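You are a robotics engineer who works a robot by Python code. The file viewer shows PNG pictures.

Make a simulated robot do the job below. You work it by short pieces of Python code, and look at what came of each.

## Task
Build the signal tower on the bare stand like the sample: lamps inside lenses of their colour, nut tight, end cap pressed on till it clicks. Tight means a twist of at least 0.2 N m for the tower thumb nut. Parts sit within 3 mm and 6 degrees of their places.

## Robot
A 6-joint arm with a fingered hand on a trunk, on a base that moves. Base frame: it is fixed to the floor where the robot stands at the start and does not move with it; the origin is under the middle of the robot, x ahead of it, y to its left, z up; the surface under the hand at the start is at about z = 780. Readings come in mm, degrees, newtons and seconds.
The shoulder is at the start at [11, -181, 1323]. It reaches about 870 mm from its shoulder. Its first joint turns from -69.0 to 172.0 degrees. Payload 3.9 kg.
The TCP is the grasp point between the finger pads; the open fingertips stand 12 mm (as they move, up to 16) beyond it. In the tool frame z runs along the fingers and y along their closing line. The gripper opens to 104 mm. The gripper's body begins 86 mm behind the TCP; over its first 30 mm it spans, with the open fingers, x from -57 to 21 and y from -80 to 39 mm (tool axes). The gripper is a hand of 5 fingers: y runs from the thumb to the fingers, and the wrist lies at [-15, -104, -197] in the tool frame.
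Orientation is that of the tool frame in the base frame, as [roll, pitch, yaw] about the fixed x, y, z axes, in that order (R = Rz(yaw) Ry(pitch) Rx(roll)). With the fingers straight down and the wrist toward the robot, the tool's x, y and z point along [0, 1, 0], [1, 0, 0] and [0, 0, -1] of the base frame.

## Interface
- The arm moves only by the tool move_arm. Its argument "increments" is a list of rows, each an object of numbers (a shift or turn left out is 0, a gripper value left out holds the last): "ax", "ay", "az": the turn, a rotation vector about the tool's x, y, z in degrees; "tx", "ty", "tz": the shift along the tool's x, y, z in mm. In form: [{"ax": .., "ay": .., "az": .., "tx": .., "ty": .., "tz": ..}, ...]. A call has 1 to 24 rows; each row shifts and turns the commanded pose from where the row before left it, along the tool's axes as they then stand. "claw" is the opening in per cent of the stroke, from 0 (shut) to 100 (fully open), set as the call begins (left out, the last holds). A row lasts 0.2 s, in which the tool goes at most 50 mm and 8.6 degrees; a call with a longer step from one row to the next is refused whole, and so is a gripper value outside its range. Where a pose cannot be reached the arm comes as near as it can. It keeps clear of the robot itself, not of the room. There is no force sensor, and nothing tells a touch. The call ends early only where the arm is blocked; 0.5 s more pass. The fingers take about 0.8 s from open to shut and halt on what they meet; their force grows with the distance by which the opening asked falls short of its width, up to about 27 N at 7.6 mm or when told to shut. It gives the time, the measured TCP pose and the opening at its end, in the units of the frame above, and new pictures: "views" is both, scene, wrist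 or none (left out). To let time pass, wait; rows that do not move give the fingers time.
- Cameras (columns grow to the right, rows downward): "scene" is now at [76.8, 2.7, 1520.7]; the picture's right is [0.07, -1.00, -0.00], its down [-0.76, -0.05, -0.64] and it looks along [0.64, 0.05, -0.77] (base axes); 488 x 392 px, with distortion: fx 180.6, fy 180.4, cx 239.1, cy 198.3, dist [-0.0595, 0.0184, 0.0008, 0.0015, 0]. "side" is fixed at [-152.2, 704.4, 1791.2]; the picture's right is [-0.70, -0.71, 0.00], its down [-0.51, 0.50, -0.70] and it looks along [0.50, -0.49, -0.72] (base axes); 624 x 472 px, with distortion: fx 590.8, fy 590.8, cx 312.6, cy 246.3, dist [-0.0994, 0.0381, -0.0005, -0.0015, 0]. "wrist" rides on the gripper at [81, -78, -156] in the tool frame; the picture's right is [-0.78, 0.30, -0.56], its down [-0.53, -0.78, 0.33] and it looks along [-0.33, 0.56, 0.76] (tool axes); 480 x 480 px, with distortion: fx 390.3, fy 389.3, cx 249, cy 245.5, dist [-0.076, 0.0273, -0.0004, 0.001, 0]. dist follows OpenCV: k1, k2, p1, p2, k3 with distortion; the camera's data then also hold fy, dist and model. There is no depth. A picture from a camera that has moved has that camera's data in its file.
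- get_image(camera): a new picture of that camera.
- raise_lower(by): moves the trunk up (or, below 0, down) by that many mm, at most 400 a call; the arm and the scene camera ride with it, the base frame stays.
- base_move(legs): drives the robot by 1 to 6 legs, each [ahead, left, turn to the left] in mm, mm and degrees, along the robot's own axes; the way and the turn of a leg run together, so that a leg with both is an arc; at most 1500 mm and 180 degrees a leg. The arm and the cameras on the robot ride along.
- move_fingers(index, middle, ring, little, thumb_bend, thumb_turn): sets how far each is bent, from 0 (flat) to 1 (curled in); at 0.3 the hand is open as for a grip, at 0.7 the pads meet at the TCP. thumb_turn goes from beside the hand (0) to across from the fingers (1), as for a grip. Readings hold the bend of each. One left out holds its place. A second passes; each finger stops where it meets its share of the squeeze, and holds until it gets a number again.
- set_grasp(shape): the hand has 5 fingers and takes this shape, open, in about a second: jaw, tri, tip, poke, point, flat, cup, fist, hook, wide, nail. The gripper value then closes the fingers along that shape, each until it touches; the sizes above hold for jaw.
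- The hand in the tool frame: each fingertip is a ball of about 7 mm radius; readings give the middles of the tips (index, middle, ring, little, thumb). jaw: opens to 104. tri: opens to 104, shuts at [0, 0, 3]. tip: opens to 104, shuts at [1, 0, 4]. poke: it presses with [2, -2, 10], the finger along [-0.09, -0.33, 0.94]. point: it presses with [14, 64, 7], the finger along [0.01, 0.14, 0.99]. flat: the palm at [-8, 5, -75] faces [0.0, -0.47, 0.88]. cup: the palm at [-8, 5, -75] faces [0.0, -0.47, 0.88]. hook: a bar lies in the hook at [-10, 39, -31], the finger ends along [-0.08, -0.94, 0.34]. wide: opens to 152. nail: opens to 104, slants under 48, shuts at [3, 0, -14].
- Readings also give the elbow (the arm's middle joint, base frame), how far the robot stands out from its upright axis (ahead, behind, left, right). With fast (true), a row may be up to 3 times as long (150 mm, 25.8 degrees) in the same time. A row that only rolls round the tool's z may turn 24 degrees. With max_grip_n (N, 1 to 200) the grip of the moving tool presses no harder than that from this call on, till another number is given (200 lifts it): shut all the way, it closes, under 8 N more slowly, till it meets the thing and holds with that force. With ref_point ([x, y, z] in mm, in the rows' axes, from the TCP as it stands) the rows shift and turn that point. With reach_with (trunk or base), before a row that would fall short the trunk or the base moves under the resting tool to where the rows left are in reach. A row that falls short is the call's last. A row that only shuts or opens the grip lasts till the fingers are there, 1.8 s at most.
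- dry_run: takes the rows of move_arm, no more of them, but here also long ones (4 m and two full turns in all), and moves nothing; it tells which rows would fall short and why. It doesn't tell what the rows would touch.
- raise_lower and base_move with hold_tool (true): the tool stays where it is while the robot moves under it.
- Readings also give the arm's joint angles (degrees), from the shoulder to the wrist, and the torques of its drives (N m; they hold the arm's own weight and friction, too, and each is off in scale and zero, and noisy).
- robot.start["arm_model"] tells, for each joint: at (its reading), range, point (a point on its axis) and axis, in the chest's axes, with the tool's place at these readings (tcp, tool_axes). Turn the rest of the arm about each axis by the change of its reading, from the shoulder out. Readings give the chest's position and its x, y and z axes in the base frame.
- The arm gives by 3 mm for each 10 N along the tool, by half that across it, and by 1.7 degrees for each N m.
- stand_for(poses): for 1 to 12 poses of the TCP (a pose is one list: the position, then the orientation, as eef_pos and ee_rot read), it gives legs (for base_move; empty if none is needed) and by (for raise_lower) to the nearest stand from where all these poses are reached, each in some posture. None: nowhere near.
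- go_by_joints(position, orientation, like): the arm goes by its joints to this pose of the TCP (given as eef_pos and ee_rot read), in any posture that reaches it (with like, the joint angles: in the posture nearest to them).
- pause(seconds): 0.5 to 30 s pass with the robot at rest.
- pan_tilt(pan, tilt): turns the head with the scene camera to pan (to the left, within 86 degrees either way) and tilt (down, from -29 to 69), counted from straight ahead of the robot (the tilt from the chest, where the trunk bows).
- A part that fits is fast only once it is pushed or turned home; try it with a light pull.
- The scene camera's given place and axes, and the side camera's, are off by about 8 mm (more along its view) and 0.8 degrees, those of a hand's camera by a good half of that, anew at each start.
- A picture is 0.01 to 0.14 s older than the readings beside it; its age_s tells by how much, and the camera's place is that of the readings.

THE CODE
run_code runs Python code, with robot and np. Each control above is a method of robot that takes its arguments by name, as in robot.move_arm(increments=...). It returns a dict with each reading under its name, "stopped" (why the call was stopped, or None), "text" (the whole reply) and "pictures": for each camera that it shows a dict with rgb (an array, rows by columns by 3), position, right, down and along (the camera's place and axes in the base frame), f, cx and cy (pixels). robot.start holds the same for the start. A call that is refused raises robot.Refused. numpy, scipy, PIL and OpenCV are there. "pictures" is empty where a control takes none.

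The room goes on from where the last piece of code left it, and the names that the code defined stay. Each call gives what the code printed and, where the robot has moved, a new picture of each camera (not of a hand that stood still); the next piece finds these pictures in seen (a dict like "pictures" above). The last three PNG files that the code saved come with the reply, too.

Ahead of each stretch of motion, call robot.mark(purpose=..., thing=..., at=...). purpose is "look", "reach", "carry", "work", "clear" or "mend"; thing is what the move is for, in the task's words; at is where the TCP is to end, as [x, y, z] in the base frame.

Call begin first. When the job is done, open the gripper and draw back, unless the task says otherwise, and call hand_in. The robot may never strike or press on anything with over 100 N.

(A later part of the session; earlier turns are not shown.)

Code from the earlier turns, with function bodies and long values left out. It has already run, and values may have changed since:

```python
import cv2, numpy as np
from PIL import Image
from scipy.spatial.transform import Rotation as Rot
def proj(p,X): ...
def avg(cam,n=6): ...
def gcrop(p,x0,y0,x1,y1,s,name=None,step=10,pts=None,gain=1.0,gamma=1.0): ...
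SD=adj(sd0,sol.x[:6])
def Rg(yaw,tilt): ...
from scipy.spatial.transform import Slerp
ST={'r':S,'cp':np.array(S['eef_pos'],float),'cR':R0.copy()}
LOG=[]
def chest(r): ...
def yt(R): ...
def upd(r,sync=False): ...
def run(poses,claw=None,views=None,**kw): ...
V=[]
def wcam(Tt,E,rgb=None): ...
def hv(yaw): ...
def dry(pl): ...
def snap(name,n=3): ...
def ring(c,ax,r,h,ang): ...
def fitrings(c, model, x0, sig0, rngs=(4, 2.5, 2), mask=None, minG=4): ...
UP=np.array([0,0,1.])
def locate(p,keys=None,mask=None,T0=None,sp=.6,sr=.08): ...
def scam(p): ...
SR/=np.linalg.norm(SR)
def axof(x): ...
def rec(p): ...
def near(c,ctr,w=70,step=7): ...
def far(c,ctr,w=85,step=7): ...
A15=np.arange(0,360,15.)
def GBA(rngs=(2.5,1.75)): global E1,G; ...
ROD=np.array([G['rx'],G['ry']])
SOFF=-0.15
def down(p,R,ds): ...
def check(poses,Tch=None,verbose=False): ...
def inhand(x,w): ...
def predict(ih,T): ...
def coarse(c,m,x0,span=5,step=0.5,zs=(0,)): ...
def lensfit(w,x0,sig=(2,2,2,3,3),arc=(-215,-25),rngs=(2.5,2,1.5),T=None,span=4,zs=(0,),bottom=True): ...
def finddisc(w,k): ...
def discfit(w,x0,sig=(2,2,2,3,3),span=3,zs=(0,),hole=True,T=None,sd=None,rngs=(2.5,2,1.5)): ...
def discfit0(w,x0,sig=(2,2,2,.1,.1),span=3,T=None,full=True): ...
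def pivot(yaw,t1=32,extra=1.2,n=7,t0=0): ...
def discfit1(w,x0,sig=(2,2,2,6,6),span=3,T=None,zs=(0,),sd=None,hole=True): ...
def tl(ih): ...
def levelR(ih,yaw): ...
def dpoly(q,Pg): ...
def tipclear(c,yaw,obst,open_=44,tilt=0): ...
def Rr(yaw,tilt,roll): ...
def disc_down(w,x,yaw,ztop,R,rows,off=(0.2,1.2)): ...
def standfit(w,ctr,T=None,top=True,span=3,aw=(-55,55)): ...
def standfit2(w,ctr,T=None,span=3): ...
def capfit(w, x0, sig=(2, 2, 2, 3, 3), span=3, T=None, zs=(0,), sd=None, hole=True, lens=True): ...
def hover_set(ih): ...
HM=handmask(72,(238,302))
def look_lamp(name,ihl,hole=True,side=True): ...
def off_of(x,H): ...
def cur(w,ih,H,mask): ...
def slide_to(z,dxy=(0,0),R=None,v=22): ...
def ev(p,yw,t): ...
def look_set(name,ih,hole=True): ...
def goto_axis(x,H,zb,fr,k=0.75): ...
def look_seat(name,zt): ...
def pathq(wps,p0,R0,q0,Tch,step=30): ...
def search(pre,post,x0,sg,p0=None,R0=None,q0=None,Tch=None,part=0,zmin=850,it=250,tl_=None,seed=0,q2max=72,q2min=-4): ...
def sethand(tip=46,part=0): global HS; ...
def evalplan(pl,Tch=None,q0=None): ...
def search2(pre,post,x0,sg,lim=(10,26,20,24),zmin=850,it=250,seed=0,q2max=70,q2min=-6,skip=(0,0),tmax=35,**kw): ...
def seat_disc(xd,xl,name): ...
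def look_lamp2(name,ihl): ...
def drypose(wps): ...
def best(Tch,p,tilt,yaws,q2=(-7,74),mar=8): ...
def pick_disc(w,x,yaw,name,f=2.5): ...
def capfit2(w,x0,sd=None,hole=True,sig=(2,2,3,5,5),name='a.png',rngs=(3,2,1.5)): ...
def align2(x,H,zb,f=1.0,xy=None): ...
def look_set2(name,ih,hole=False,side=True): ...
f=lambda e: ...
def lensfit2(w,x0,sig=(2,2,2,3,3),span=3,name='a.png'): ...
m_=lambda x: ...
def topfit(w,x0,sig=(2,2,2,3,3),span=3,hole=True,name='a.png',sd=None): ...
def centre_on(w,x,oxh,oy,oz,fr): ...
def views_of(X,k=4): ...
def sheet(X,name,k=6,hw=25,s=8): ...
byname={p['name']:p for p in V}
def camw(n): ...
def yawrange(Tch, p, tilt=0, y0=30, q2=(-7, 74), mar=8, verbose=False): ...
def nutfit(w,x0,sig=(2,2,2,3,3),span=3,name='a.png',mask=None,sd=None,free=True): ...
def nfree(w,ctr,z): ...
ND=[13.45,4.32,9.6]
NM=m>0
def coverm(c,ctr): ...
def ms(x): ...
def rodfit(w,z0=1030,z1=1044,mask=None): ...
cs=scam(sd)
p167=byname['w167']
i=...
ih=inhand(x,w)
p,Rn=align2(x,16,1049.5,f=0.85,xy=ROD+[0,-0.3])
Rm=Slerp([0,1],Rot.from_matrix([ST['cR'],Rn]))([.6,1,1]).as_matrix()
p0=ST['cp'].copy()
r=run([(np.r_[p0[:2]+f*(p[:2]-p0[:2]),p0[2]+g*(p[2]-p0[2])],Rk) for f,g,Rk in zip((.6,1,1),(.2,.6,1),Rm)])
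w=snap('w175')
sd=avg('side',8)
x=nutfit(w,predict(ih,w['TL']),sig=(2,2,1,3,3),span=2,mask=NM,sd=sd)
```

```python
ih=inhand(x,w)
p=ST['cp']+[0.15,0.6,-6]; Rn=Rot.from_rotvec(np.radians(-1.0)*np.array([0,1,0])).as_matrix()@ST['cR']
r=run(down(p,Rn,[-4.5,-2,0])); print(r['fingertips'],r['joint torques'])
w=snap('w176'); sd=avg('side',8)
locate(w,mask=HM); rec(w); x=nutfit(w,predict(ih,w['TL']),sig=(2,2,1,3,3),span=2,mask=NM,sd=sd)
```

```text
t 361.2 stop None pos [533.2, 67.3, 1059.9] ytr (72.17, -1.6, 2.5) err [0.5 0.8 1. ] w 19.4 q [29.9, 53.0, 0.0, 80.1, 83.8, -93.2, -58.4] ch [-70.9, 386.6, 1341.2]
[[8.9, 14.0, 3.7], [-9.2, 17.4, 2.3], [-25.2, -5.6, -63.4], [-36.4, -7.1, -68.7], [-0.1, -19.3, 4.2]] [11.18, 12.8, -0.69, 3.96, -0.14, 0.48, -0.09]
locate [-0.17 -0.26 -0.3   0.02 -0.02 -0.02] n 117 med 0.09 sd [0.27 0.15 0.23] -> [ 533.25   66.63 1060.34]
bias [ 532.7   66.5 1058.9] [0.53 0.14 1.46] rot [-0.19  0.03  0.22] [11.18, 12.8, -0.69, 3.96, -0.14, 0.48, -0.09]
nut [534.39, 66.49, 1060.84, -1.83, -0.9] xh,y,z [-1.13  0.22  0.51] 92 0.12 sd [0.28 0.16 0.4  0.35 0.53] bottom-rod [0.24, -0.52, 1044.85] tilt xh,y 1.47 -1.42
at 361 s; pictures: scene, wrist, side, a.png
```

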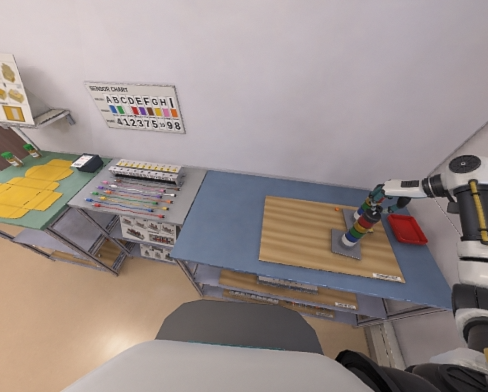

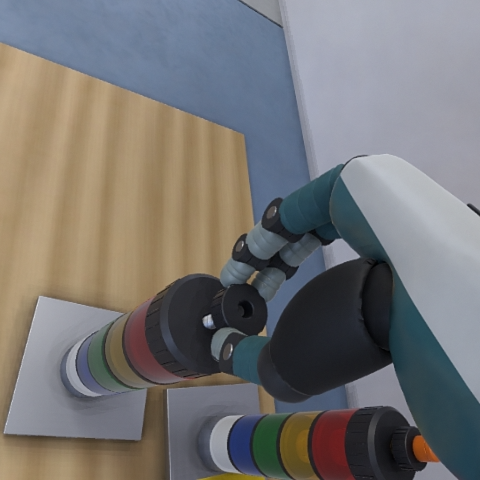

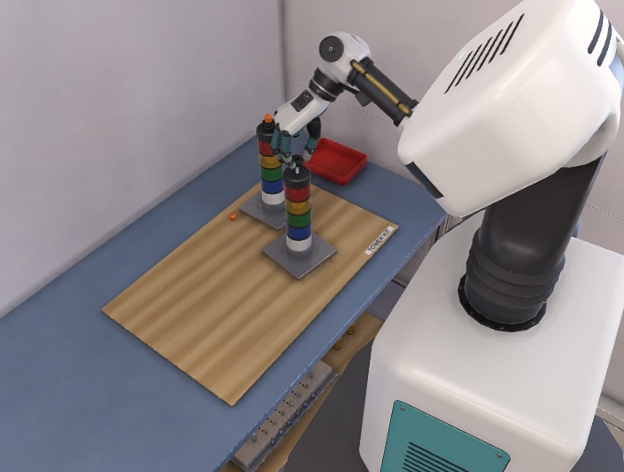

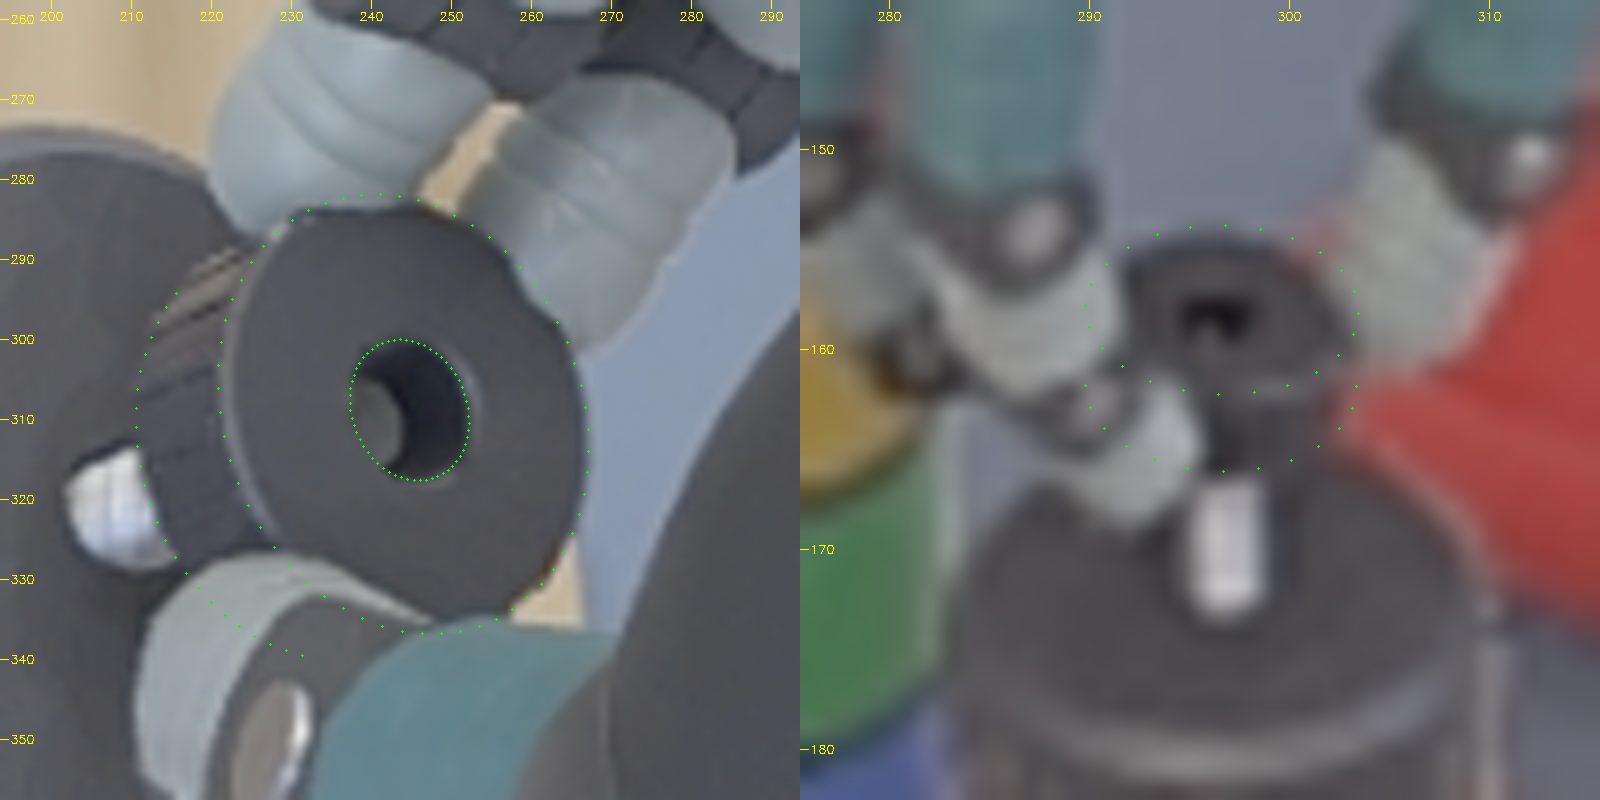

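```python
ih=inhand(x,w)
p=ST['cp']+[0.3,0.0,-7.5]; Rn=Rg(72,0)@Rot.from_euler('x',0,degrees=True).as_matrix()
Rn=Slerp([0,1],Rot.from_matrix([ST['cR'],Rn]))([.25,.5,.6]).as_matrix()
r=run([(p+[0,0,d],Rk) for d,Rk in zip((5.5,2.2,0),Rn)]); print(r['fingertips'],r['joint torques'])
w=snap('w177'); sd=avg('side',8)
locate(w,mask=HM); rec(w); x=nutfit(w,predict(ih,w['TL']),sig=(2,2,1,3,3),span=2,mask=NM,sd=sd)
```

```text
t 362.0 stop None pos [531.7, 66.1, 1052.3] ytr (72.31, -0.4, 0.8) err [-1.3 -0.4  0.9] w 19.7 q [31.3, 51.1, 0.0, 78.4, 80.9, -95.4, -58.6] ch [-70.7, 386.6, 1341.2]
[[9.0, 14.9, 3.9], [-9.2, 17.4, 2.3], [-25.2, -5.6, -63.4], [-36.4, -7.1, -68.7], [-0.1, -19.3, 4.2]] [12.23, 12.53, -0.25, 4.45, -0.35, 0.38, -0.11]
locate [-1.02  0.6   0.09 -0.1  -0.07  0.02] n 116 med 0.08 sd [0.36 0.15 0.25] -> [ 533.18   65.99 1052.64]
bias [ 533.    66.5 1051.4] [ 0.16 -0.49  1.26] rot [-0.03  0.21  0.27] [12.23, 12.53, -0.25, 4.45, -0.35, 0.38, -0.11]
nut [534.75, 66.79, 1052.61, 0.23, 2.81] xh,y,z [-1.26  1.24 -0.03] 80 0.16 sd [0.32 0.19 0.5  0.41 0.6 ] bottom-rod [0.03, -1.25, 1036.63] tilt xh,y 0.63 2.75
at 362 s; pictures: scene, wrist, side, a.png
```

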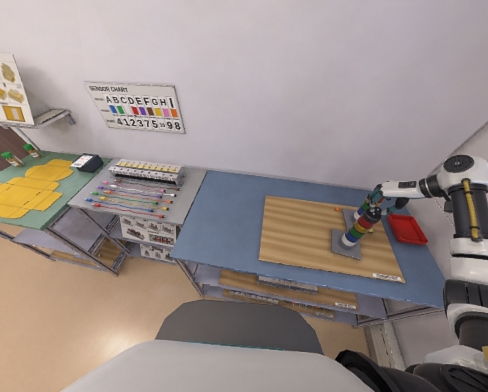

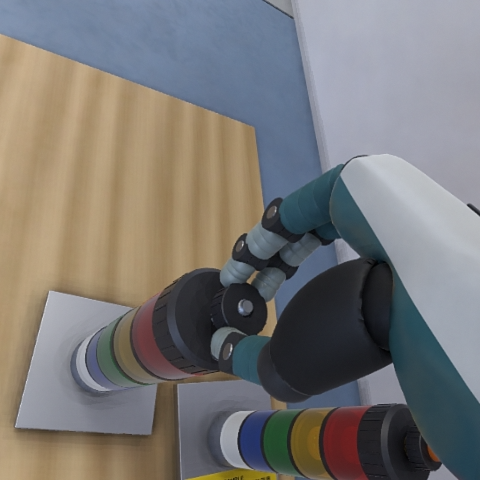

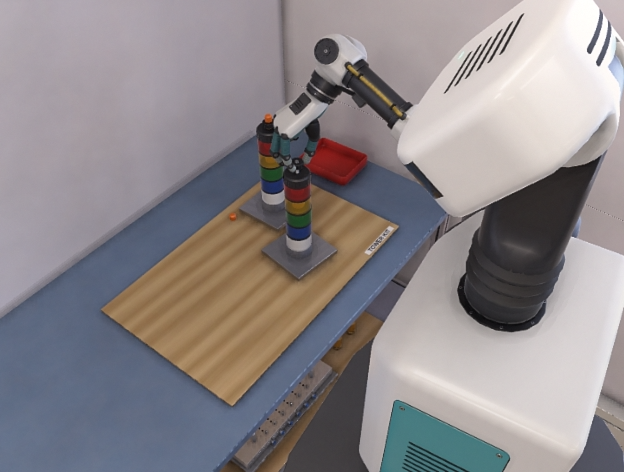

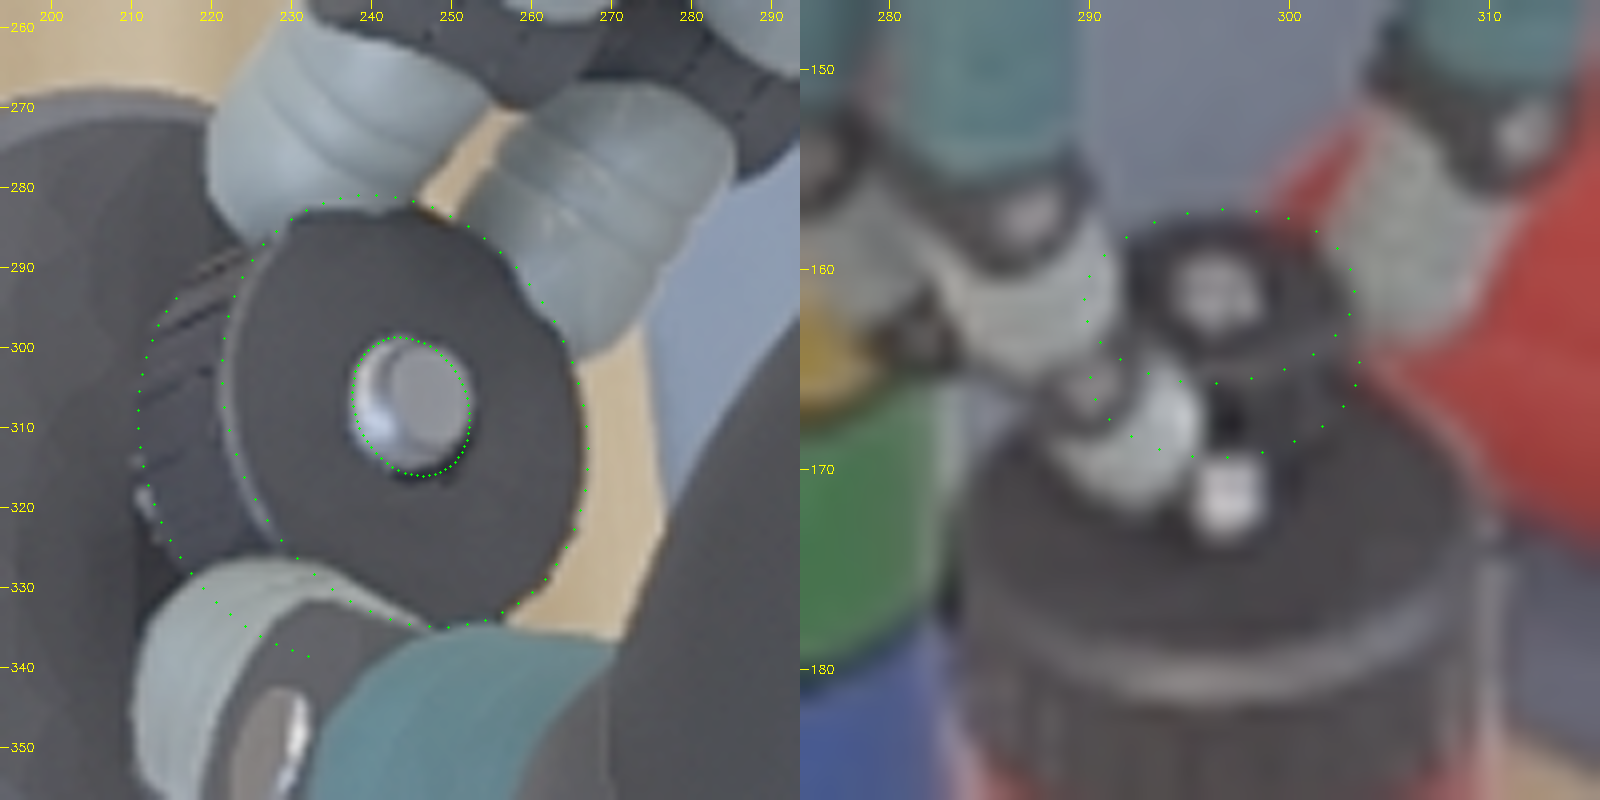

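```python
ih=inhand(x,w)
def nutfit2(w,x0,sig=(1,1,1.5,2,2),name='a.png',mask=None,sd=None,span=0):
    # nut with the rod standing through it: outer rings only
    T=w.get('TL',w['T']); c=wcam(T,E1,w['rgb']); ctr=np.array(x0[:3],float); An=near(c,ctr,62,4)
    def m(x):
        ax=axof(x); C=x[:3]; return [ring(C,ax,ND[0],0,np.arange(0,360,4.)),ring(C,ax,ND[0],-ND[2],An)]
    x0=np.array(x0[:5],float)
    if span: x0=coarse(c,m,x0,0,zs=np.arange(-span,span+.1,.5))
    x,i=fitrings(c,m,x0,sig,rngs=(3,2,1.5),mask=mask); ax=axof(x); xh,yh=hv(yt(T[:3,:3])[0]); d=x[:3]-T[:3,3]
    print('nut',x.round(2).tolist(),'xh,y,z',np.round([d@xh,d@yh,d[2]],2),i['n'],round(i['med'],2),'sd',i['sd'].round(2),'zb',round(x[2]-16,2))
    u=proj(c,x[:3])[0].astype(int); im=gcrop(w,u[0]-50,u[1]-50,u[0]+50,u[1]+50,8,pts=i['fit'],gamma=.55)
    if sd is not None:
        cs=scam(sd); C=x[:3]-.55*np.array(SD['down'])+SOFF*SR
        pts=proj(cs,np.vstack([ring(C,ax,ND[0],0,A15),ring(C,ax,ND[0],-ND[2],near(cs,C,90,15))]))
        im=np.hstack([im,gcrop(sd,276,148,316,188,20,gamma=.6,pts=pts)])
    Image.fromarray(im).save(name); return x
p=ST['cp']+[0.7,0.8,-5]; Rn=Rg(72,0)
r=run(down(p,Rn,[-3.5,-1.5,0])); print(r['fingertips'],r['joint torques'])
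w=snap('w178'); sd=avg('side',8)
locate(w,mask=HM); rec(w); x=nutfit2(w,predict(ih,w['TL']),mask=NM,sd=sd)
```

```text
t 362.8 stop None pos [533.3, 67.0, 1048.5] ytr (72.3, 0.2, 0.1) err [-0.4 -0.3  2.1] w 19.7 q [32.1, 49.9, 0.0, 77.4, 79.0, -96.6, -58.8] ch [-71.1, 388.0, 1342.5]
[[9.0, 14.9, 3.9], [-9.2, 17.4, 2.3], [-25.2, -5.6, -63.4], [-36.4, -7.1, -68.7], [-0.1, -19.3, 4.2]] [10.43, 12.53, -0.12, 3.79, -0.72, 0.41, -0.18]
locate [-0.39 -0.16  0.22  0.01 -0.01  0.01] n 117 med 0.08 sd [0.27 0.14 0.23] -> [ 533.26   66.52 1048.46]
bias [ 533.7   67.3 1046.4] [-0.46 -0.76  2.08] rot [0.08 0.15 0.25] [10.43, 12.53, -0.12, 3.79, -0.72, 0.41, -0.18]
nut [534.05, 66.64, 1049.44, 0.59, 0.1] xh,y,z [-0.71  0.35  0.98] 63 0.12 sd [0.27 0.17 0.44 0.34 0.47] zb 1033.44
at 363 s; pictures: scene, wrist, side, a.png
```

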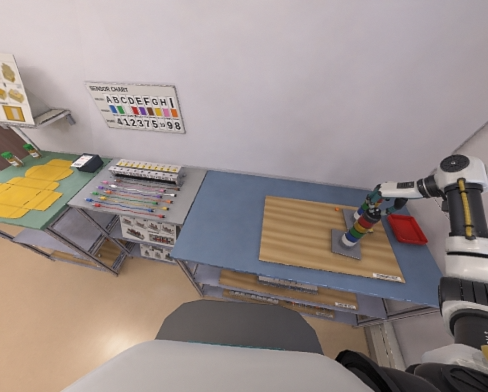

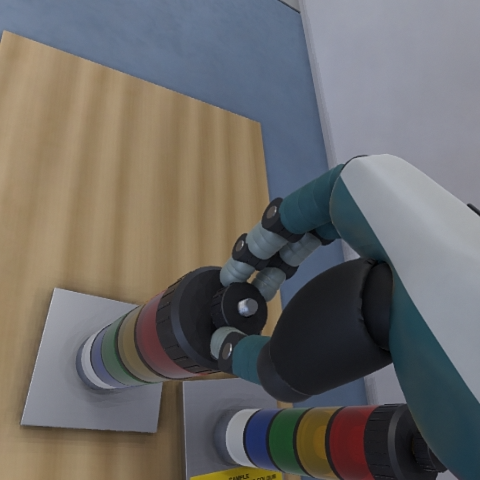

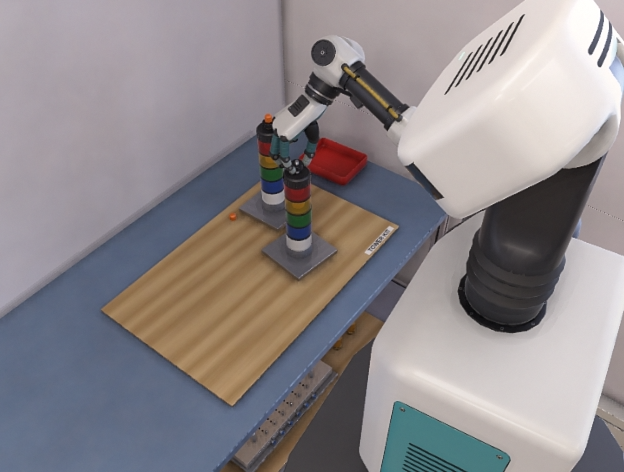

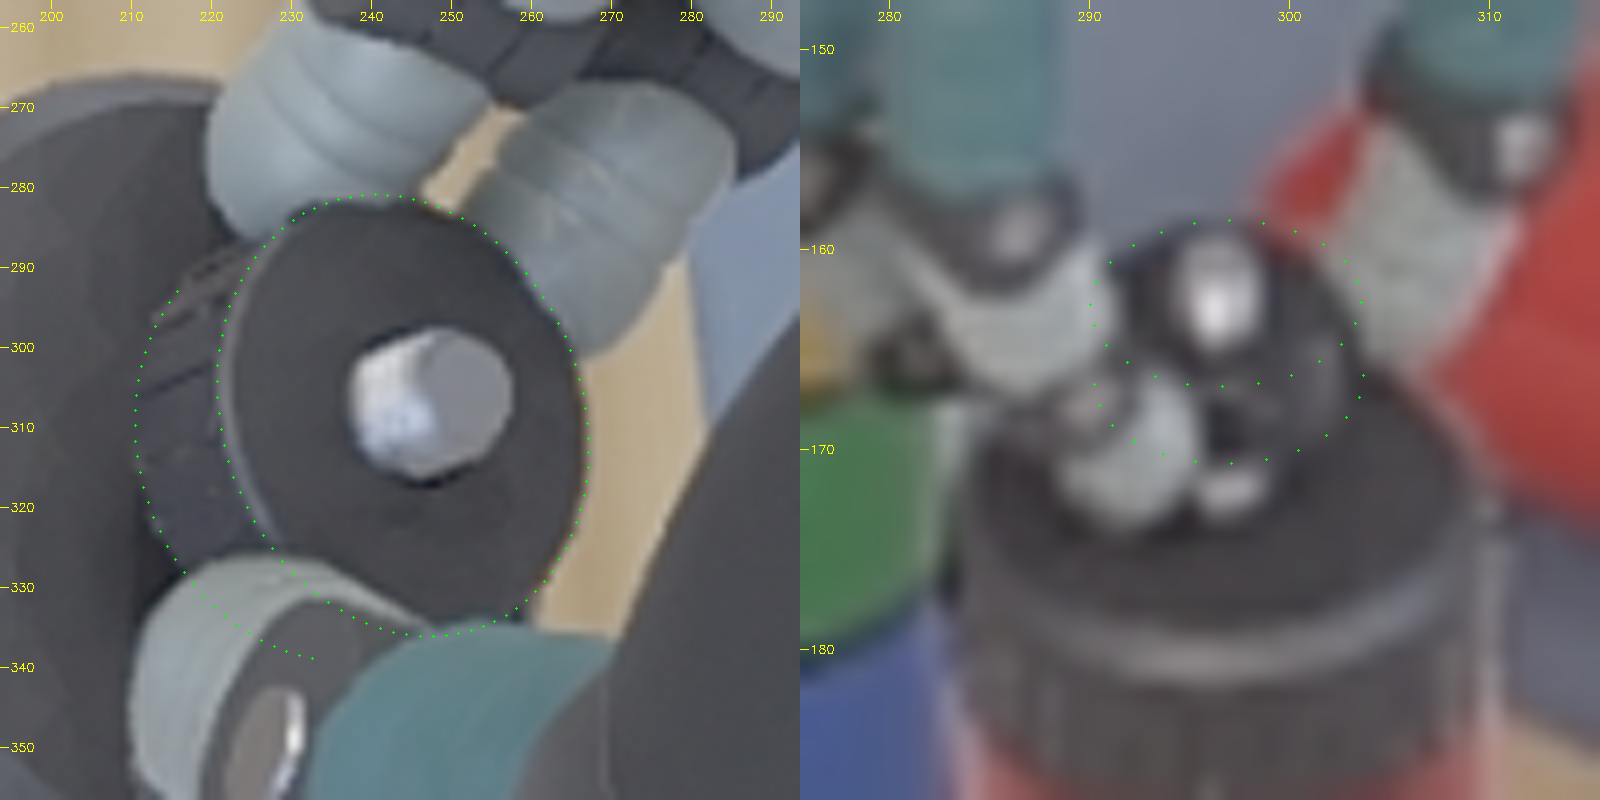

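```python
ih=inhand(x,w)
p=ST['cp']+[0.4,0.2,-3]
r=run(down(p,Rn,[-1.5,0])); print(r['fingertips'],r['joint torques'])
w=snap('w179'); sd=avg('side',8)
locate(w,mask=HM); rec(w); x=nutfit2(w,predict(ih,w['TL']),mask=NM,sd=sd,span=2)
```

```text
t 363.5 stop None pos [531.9, 66.4, 1048.5] ytr (72.3, 0.0, -0.0) err [-2.2 -1.1  5.1] w 19.9 q [32.0, 49.8, 0.0, 77.4, 78.9, -96.4, -59.0] ch [-72.3, 388.4, 1343.2]
[[9.0, 14.9, 3.9], [-8.5, 15.9, 3.1], [-25.2, -5.6, -63.4], [-36.4, -7.1, -68.7], [-0.1, -19.3, 4.2]] [8.88, 11.51, -0.48, 3.12, -0.59, 0.21, -0.09]
locate [-0.81  0.69  0.05 -0.07 -0.05  0.03] n 116 med 0.10 sd [0.32 0.14 0.25] -> [ 532.98   66.82 1047.48]
bias [ 534.1   67.5 1043.4] [-1.14 -0.66  4.1 ] rot [ 0.03 -0.05  0.27] [8.88, 11.51, -0.48, 3.12, -0.59, 0.21, -0.09]
nut [533.75, 66.71, 1049.67, 0.67, 0.15] xh,y,z [-0.77  0.12  2.19] 60 0.08 sd [0.29 0.18 0.46 0.36 0.43] zb 1033.67
at 364 s; pictures: scene, wrist, side, a.png
```

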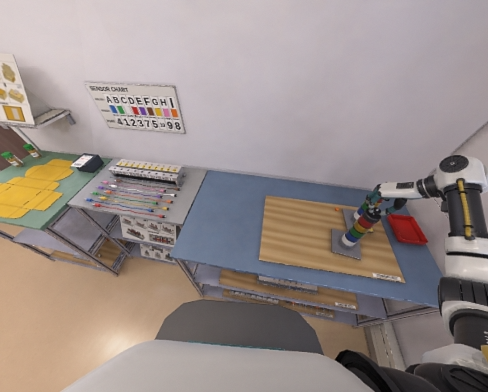

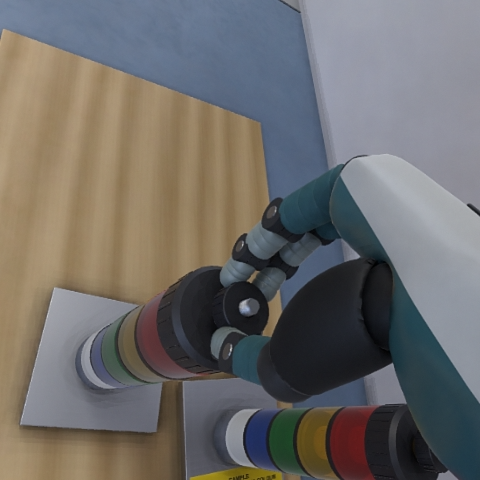

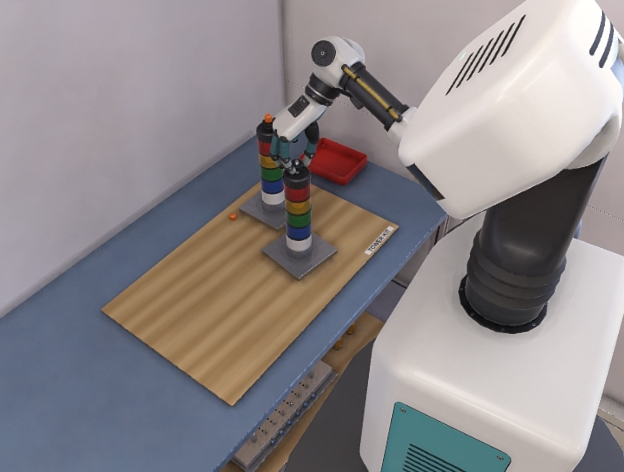

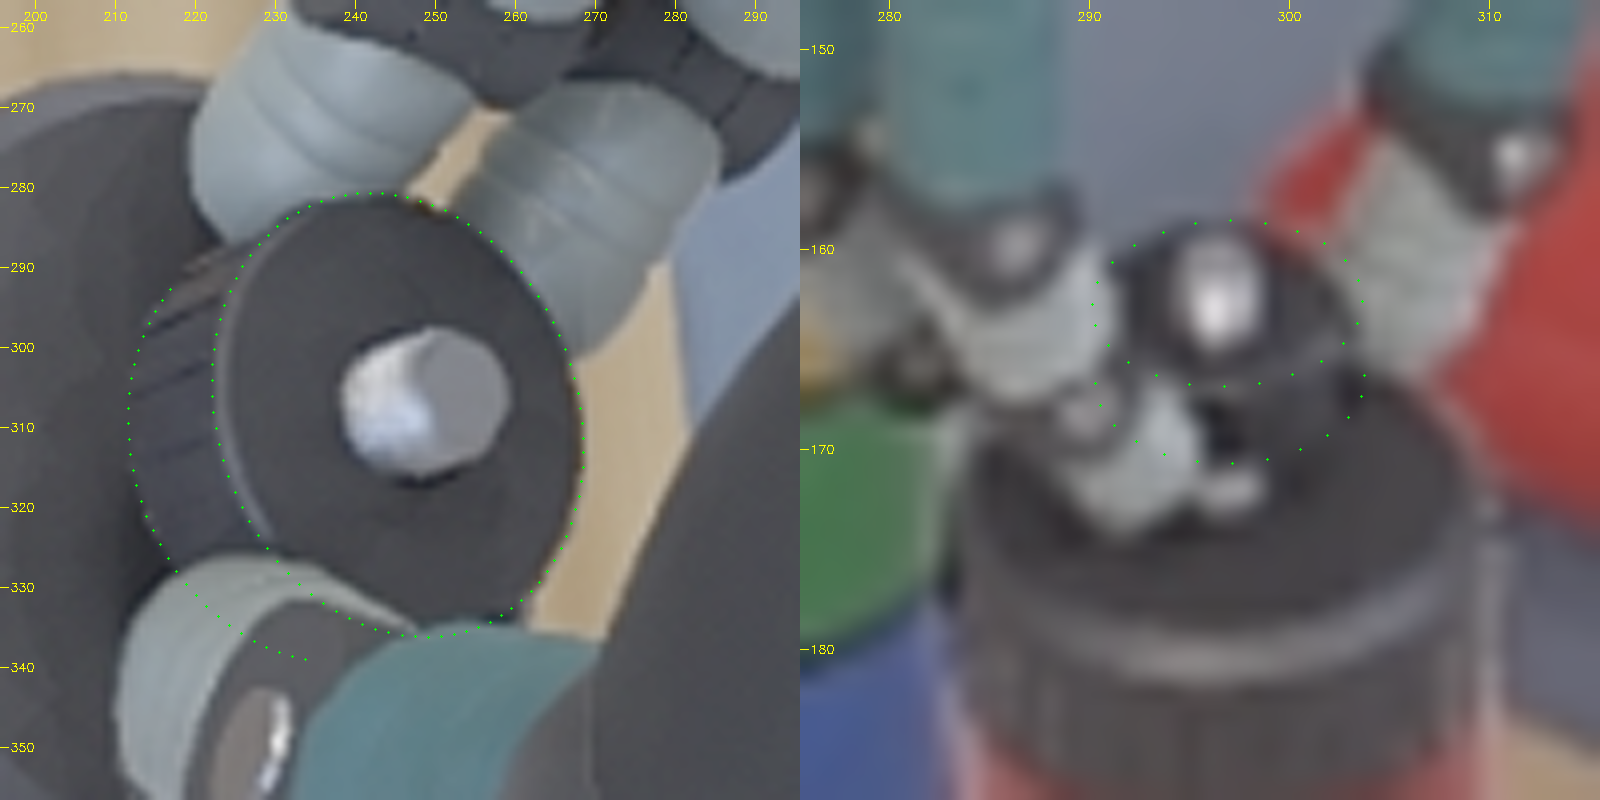

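```python
Tch=chest(ST['r']); print(yawrange(Tch,np.r_[ROD,1046]))
def roll_poses(y0,y1,p0,p1,step=8.4):
    n=int(np.ceil(abs(y1-y0)/step))+1; wts=np.ones(n); wts[0]=wts[-1]=.5; s=np.cumsum(wts)/wts.sum()
    return [(p0+(p1-p0)*f,Rg(y0+(y1-y0)*f,0)) for f in s]
p0=np.array([534.2,67.2,1045.4]); p1=np.array([534.3,66.9,1045.0])
pl=roll_poses(72,-54,p0,p1); sethand(20,0); o=check(pl); dry(pl)
robot.mark(purpose='work',thing='tower thumb nut',at=[534.5,67,1042])
r=run(pl,claw=0,max_grip_n=6); print(r['fingertips'],r['joint torques'])
w=snap('w180'); sd=avg('side',8); Image.fromarray(w['rgb']).resize((960,960),Image.BICUBIC).save('b.png')
locate(w,mask=HM); rec(w); x=nutfit2(w,[534.4,66.9,1049,0,0],mask=NM,sd=sd,span=2)
```

```text
[np.float64(-60.0), np.float64(82.5)]
rows 16 ikerr 0.0 margin/rod/tower/sample/armz [  12.    7.    5.   78. 1017.] q2 26.0 58.0 dqmax 11.0 qend [  25.   26.    0.   95.   -9. -103.   58.]
t 367.2 stop None pos [535.3, 66.3, 1046.9] ytr (-54.1, 0.1, 0.2) err [ 1.  -0.6  1.9] w 19.2 q [24.8, 25.3, 0.0, 96.5, -9.6, -104.0, 57.7] ch [-70.6, 388.5, 1342.9]
[[9.7, 14.3, 3.8], [-9.5, 17.2, 3.6], [-25.3, -3.7, -64.4], [-36.9, -6.1, -69.5], [0.4, -17.9, 3.0]] [11.55, 6.85, -0.22, 4.36, -1.4, -0.53, -0.04]
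locate [ 0.51 -1.08  0.03  0.04  0.04  0.02] n 79 med 0.07 sd [0.38 0.37 0.24] -> [ 534.98   68.3  1047.46]
bias [ 534.3   66.9 1045. ] [0.68 1.4  2.46] rot [-0.05 -0.23 -0.1 ] [11.55, 6.85, -0.22, 4.36, -1.4, -0.53, -0.04]
nut [534.75, 67.76, 1049.24, -0.54, -0.69] xh,y,z [-0.51  0.3   1.78] 65 0.1 sd [0.07 0.3  0.42 0.49 0.33] zb 1033.24
at 367 s; pictures: scene, wrist, side, b.png, a.png
```

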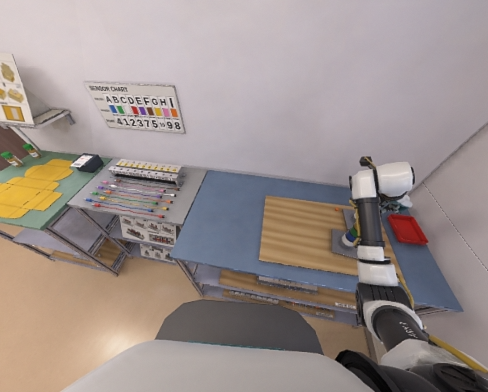

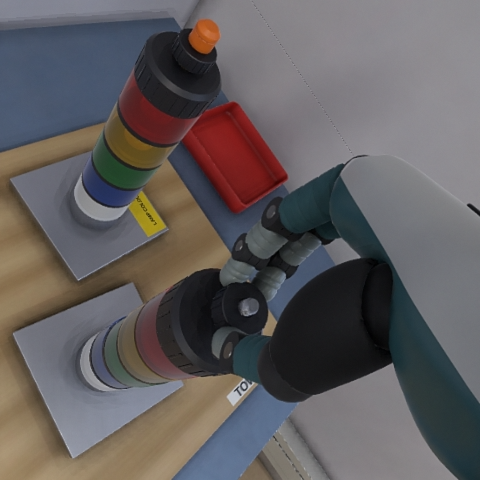

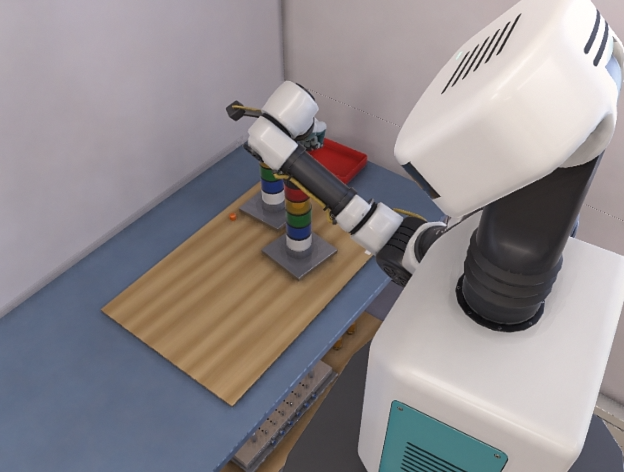

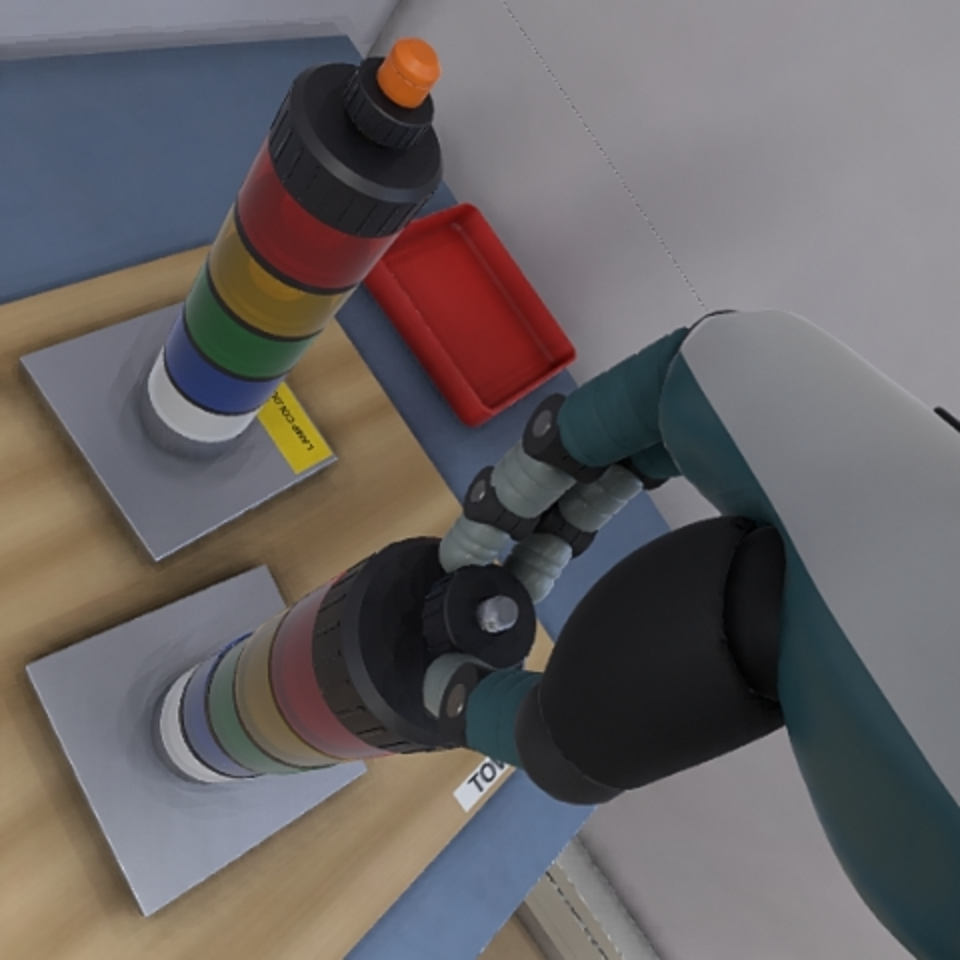

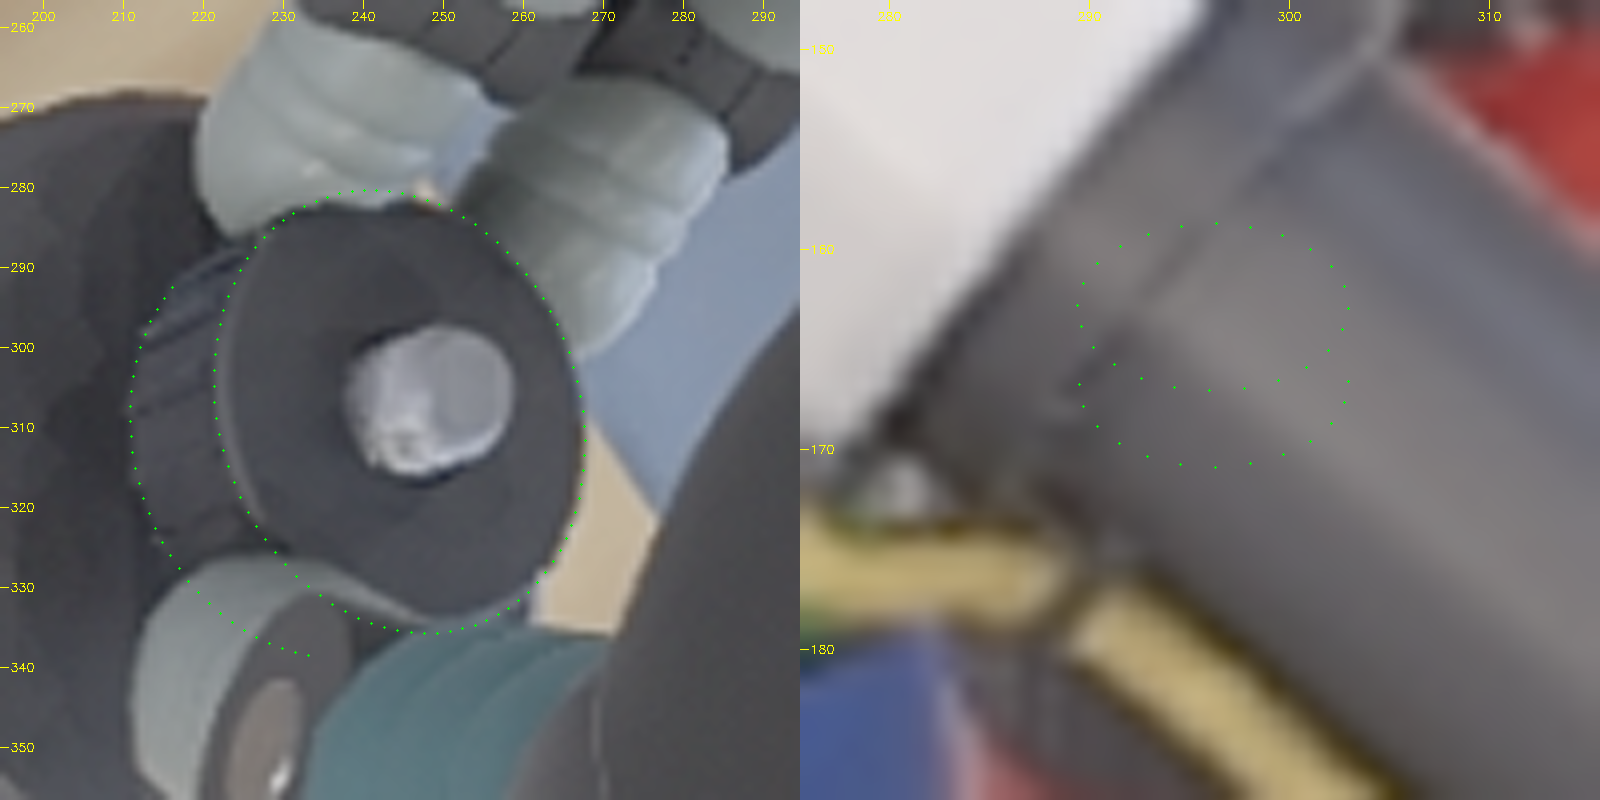

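```python
def gap(w,z0,name=None):
    c=wcam(w['TL'],E1,w['rgb']); ctr=np.r_[ROD,z0]; An=near(c,ctr,60,4); Af=far(c,ctr,100,10); Ar=near(c,ctr,70,10)
    def m(x): 
        C=np.r_[x[:2],x[2]]; return [ring(C,UP,ND[0],0,np.arange(0,360,4.)),ring(C+[x[3],x[4],0],UP,3.95,0,Ar),ring(np.r_[x[:2]+x[3:5],1055.0],UP,3.0,0,Af)]
    best_=None
    for dz in (-1,0,1):
        x0=coarse(c,m,[*ROD,z0+dz,0,0],span=1.5); 
        x,i=fitrings(c,m,x0,[1,1,2,.15,.15],rngs=(2.5,1.5,1.5),mask=NM); sc=i['n']-100*i['med']
        if best_ is None or sc>best_[0]: best_=(sc,x,i)
    _,x,i=best_; T=w['TL']; xh,yh=hv(yt(T[:3,:3])[0]); d=x[:3]-T[:3,3]
    print(w['name'],'top %.2f'%x[2],x[[0,1,3,4]].round(2),'xh,y,z',np.round([d@xh,d@yh,d[2]],2),i['n'],round(i['med'],2))
    if name: gcrop(w,205,265,295,355,9,name=name,pts=i['fit'],gamma=.55)
    return x
for n in ('w178','w179','w180'): xg=gap([p for p in V if p['name']==n][0],1049.3)
PA=np.array([534.3,67.3,0]); PB=np.array([534.1,66.4,0])
def back(z,y1=72,claw=36):
    y0=yt(ST['cR'])[0]; p0=ST['cp'].copy(); p1=np.r_[PA[:2],z]
    return run([(p0,ST['cR'])]+roll_poses(y0,y1,p0,p1,step=8.5),claw=claw)
r=back(1046.6); w=snap('w181'); locate(w,mask=HM); rec(w); xg=gap(w,1049,'a.png'); print(r['fingertips'])
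```

```text
w178 top 1048.64 [5.3456e+02 6.6940e+01 1.0000e-02 3.0000e-02] xh,y,z [-1.1   0.8   0.18] 81 0.1
w179 top 1048.28 [ 5.3465e+02  6.7230e+01 -2.4000e-01 -1.4000e-01] xh,y,z [-1.47  0.89  0.8 ] 79 0.09
w180 top 1048.11 [ 5.3464e+02  6.6940e+01 -8.0000e-02  8.0000e-02] xh,y,z [-1.08  0.91  0.65] 78 0.09
t 371.7 stop None pos [532.3, 66.1, 1048.7] ytr (72.3, 0.0, 0.0) err [-2.  -1.2  2.1] w 38.1 q [32.1, 50.0, 0.0, 77.5, 79.0, -96.4, -59.0] ch [-70.8, 387.7, 1342.5]
locate [-1.3   0.21  0.85 -0.06 -0.03 -0.07] n 118 med 0.12 sd [0.3  0.15 0.27] -> [ 534.37   65.9  1048.24]
bias [ 534.3   67.3 1046.6] [ 0.07 -1.4   1.64] rot [ 0.08 -0.08  0.35] [12.23, 11.45, -0.65, 4.45, -0.1, 0.25, 0.08]
w181 top 1048.14 [ 5.3458e+02  6.7000e+01 -2.4000e-01  9.0000e-02] xh,y,z [ 0.13  1.11 -0.09] 77 0.1
[[8.4, 26.7, 3.8], [-9.3, 26.0, 3.3], [-25.3, -7.0, -55.2], [-37.8, -8.0, -62.4], [-0.4, -26.7, 3.5]]
at 372 s; pictures: scene, wrist, side, a.png
```

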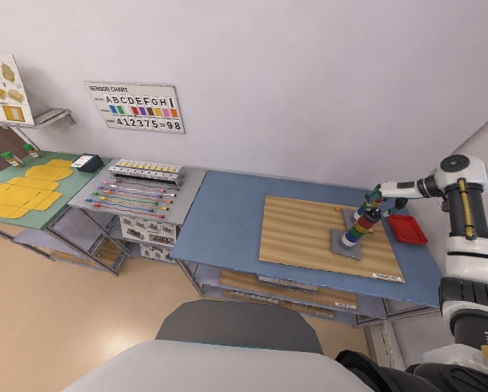

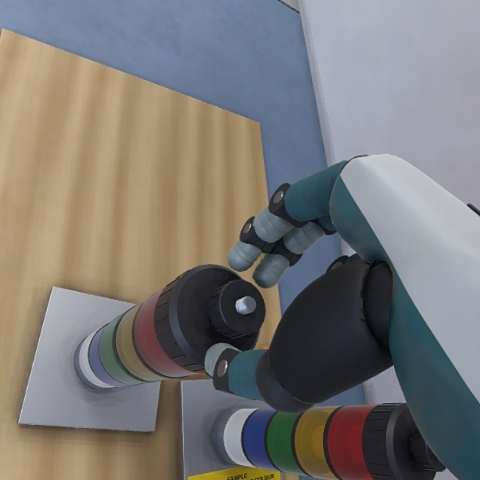

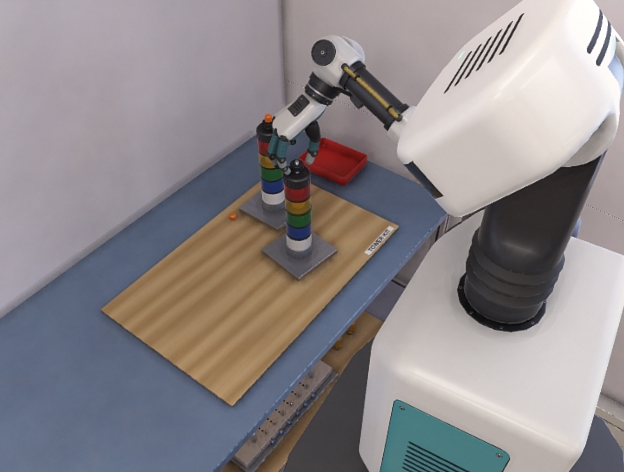

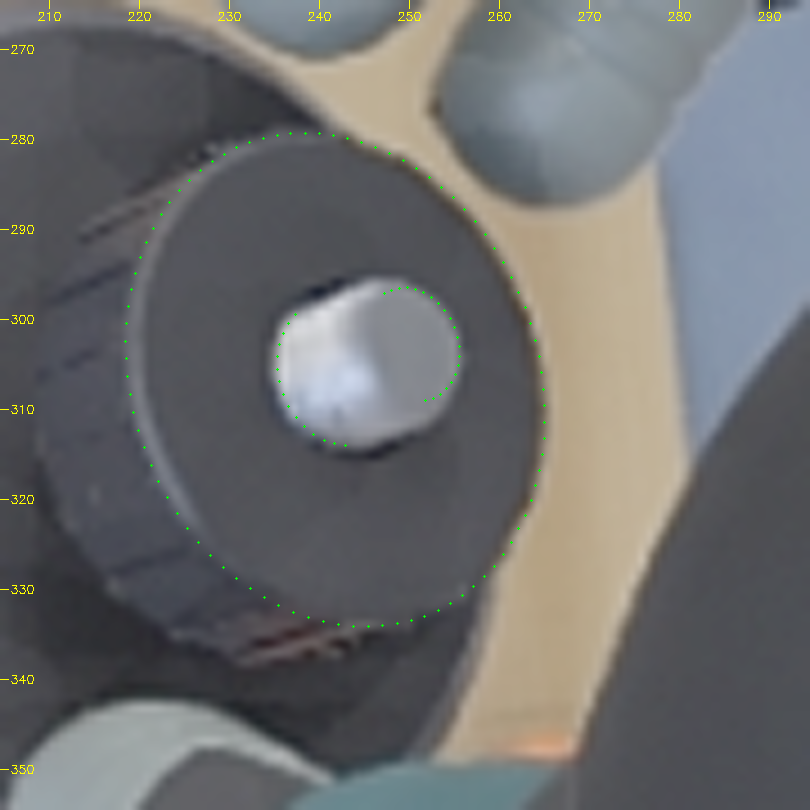

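```python
YA,YB=77,-56
def rollrows(y1,step):
    y0=yt(ST['cR'])[0]; n=int(np.ceil(abs(y1-y0)/step))+1; wts=np.ones(n); wts[0]=wts[-1]=.5
    return [dict(az=float(-(y1-y0)*k/wts.sum())) for k in wts]
def do(rows,p,y1,**kw):
    r=robot.move_arm(increments=rows,**kw); ST['cp']=np.array(p,float); ST['cR']=Rg(y1,0); upd(r)
    if r['stopped']: print(r['text']); raise RuntimeError('stopped')
    return r
def shiftrow(p):
    t=ST['cR'].T@(np.array(p,float)-ST['cp']); return dict(tx=float(t[0]),ty=float(t[1]),tz=float(t[2]))
def stroke(f=10,y1=None,step=11,dz=0):
    y1=YB if y1 is None else y1
    r=robot.move_arm(increments=[dict(tx=0)],claw=0,max_grip_n=f); upd(r)
    r=do(rollrows(y1,step),ST['cp'],y1); print('   tips',r['fingertips'][0],r['fingertips'][1],r['fingertips'][4],'tq',r['joint torques']); return r
def back(z,y1=None,claw=37,step=18):
    y1=YA if y1 is None else y1; p=np.r_[PA[:2],z]
    return do([shiftrow(p)]+rollrows(y1,step),p,y1,claw=claw)
NW=[181]; HIST=[]
def look(z0,name='a.png'):
    NW[0]+=1; w=snap('w%d'%NW[0]); locate(w,mask=HM); xg=gap(w,z0,name); HIST.append((w['name'],yt(ST['cR'])[0],round(xg[2],2))); return w,xg
PA=np.array([534.1,67.4,0])
r=stroke(10); w,xg=look(1047.8,'a.png')
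r=back(xg[2]-2.4); w,xg=look(xg[2],'b.png')
r=stroke(10); w,xg=look(xg[2]-.4,'c.png'); print(HIST)
```

```text
t 373.1 stop None pos [532.2, 65.9, 1048.4] ytr (72.2, 0.0, 0.0) err [-2.1 -1.4  1.8] w 22.2 q [32.1, 50.0, 0.0, 77.5, 79.0, -96.4, -58.8] ch [-70.9, 387.6, 1342.5]
t 376.2 stop None pos [533.1, 67.5, 1047.5] ytr (-56.0, -0.2, -0.0) err [-1.2  0.2  0.9] w 19.9 q [25.7, 24.8, 0.0, 95.4, -10.8, -104.9, 58.5] ch [-70.4, 388.7, 1343.2]
   tips [9.3, 15.8, 3.7] [-8.0, 16.9, 2.2] [-0.6, -18.2, 2.7] tq [12.89, 7.85, 0.15, 5.21, -1.31, 0.3, -0.04]
locate [ 0.93  0.19  0.25 -0.01  0.06  0.05] n 81 med 0.07 sd [0.48 0.3  0.24] -> [ 534.2    68.13 1047.92]
w182 top 1047.92 [ 5.3447e+02  6.7110e+01 -1.4000e-01 -1.2000e-01] xh,y,z [-0.34  1.    0.  ] 74 0.08
t 378.7 stop None pos [533.1, 67.8, 1046.6] ytr (77.3, 0.1, 0.3) err [-1.   0.4  1.1] w 38.9 q [35.2, 48.1, 0.0, 73.9, 78.0, -100.7, -64.5] ch [-70.6, 387.4, 1341.2]
locate [-0.52  0.31  0.46  0.05 -0.03 -0.07] n 111 med 0.10 sd [0.3  0.15 0.25] -> [ 534.3    67.24 1047.26]
w183 top 1047.79 [ 5.3429e+02  6.7180e+01 -6.0000e-02  2.0000e-02] xh,y,z [-0.   -0.06  0.53] 76 0.09
t 380.1 stop None pos [533.4, 68.0, 1046.7] ytr (77.2, 0.2, -0.1) err [-0.7  0.6  1.2] w 20.5 q [35.2, 48.1, 0.0, 74.0, 77.8, -100.7, -64.3] ch [-70.7, 387.6, 1341.2]
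t 383.3 stop None pos [533.3, 66.9, 1047.3] ytr (-56.1, 0.0, -0.1) err [-0.8 -0.5  1.8] w 18.0 q [25.4, 25.0, 0.0, 95.5, -10.5, -104.8, 58.8] ch [-69.8, 388.1, 1342.5]
   tips [8.9, 14.9, 4.7] [-9.2, 15.9, 2.8] [0.0, -18.7, 3.3] tq [12.52, 7.4, -0.28, 5.2, -1.38, 0.08, 0.02]
locate [ 1.07 -0.43  0.3   0.03  0.05  0.04] n 80 med 0.07 sd [0.45 0.33 0.24] -> [ 534.22   67.   1047.17]
w184 top 1047.22 [ 5.3439e+02  6.6600e+01 -4.0000e-02  6.0000e-02] xh,y,z [-0.08  0.43  0.06] 78 0.15
[('w182', -56.0, np.float64(1047.92)), ('w183', 77.0, np.float64(1047.79)), ('w184', -56.0, np.float64(1047.22))]
at 383 s; pictures: scene, wrist, side, a.png, b.png, c.png
```

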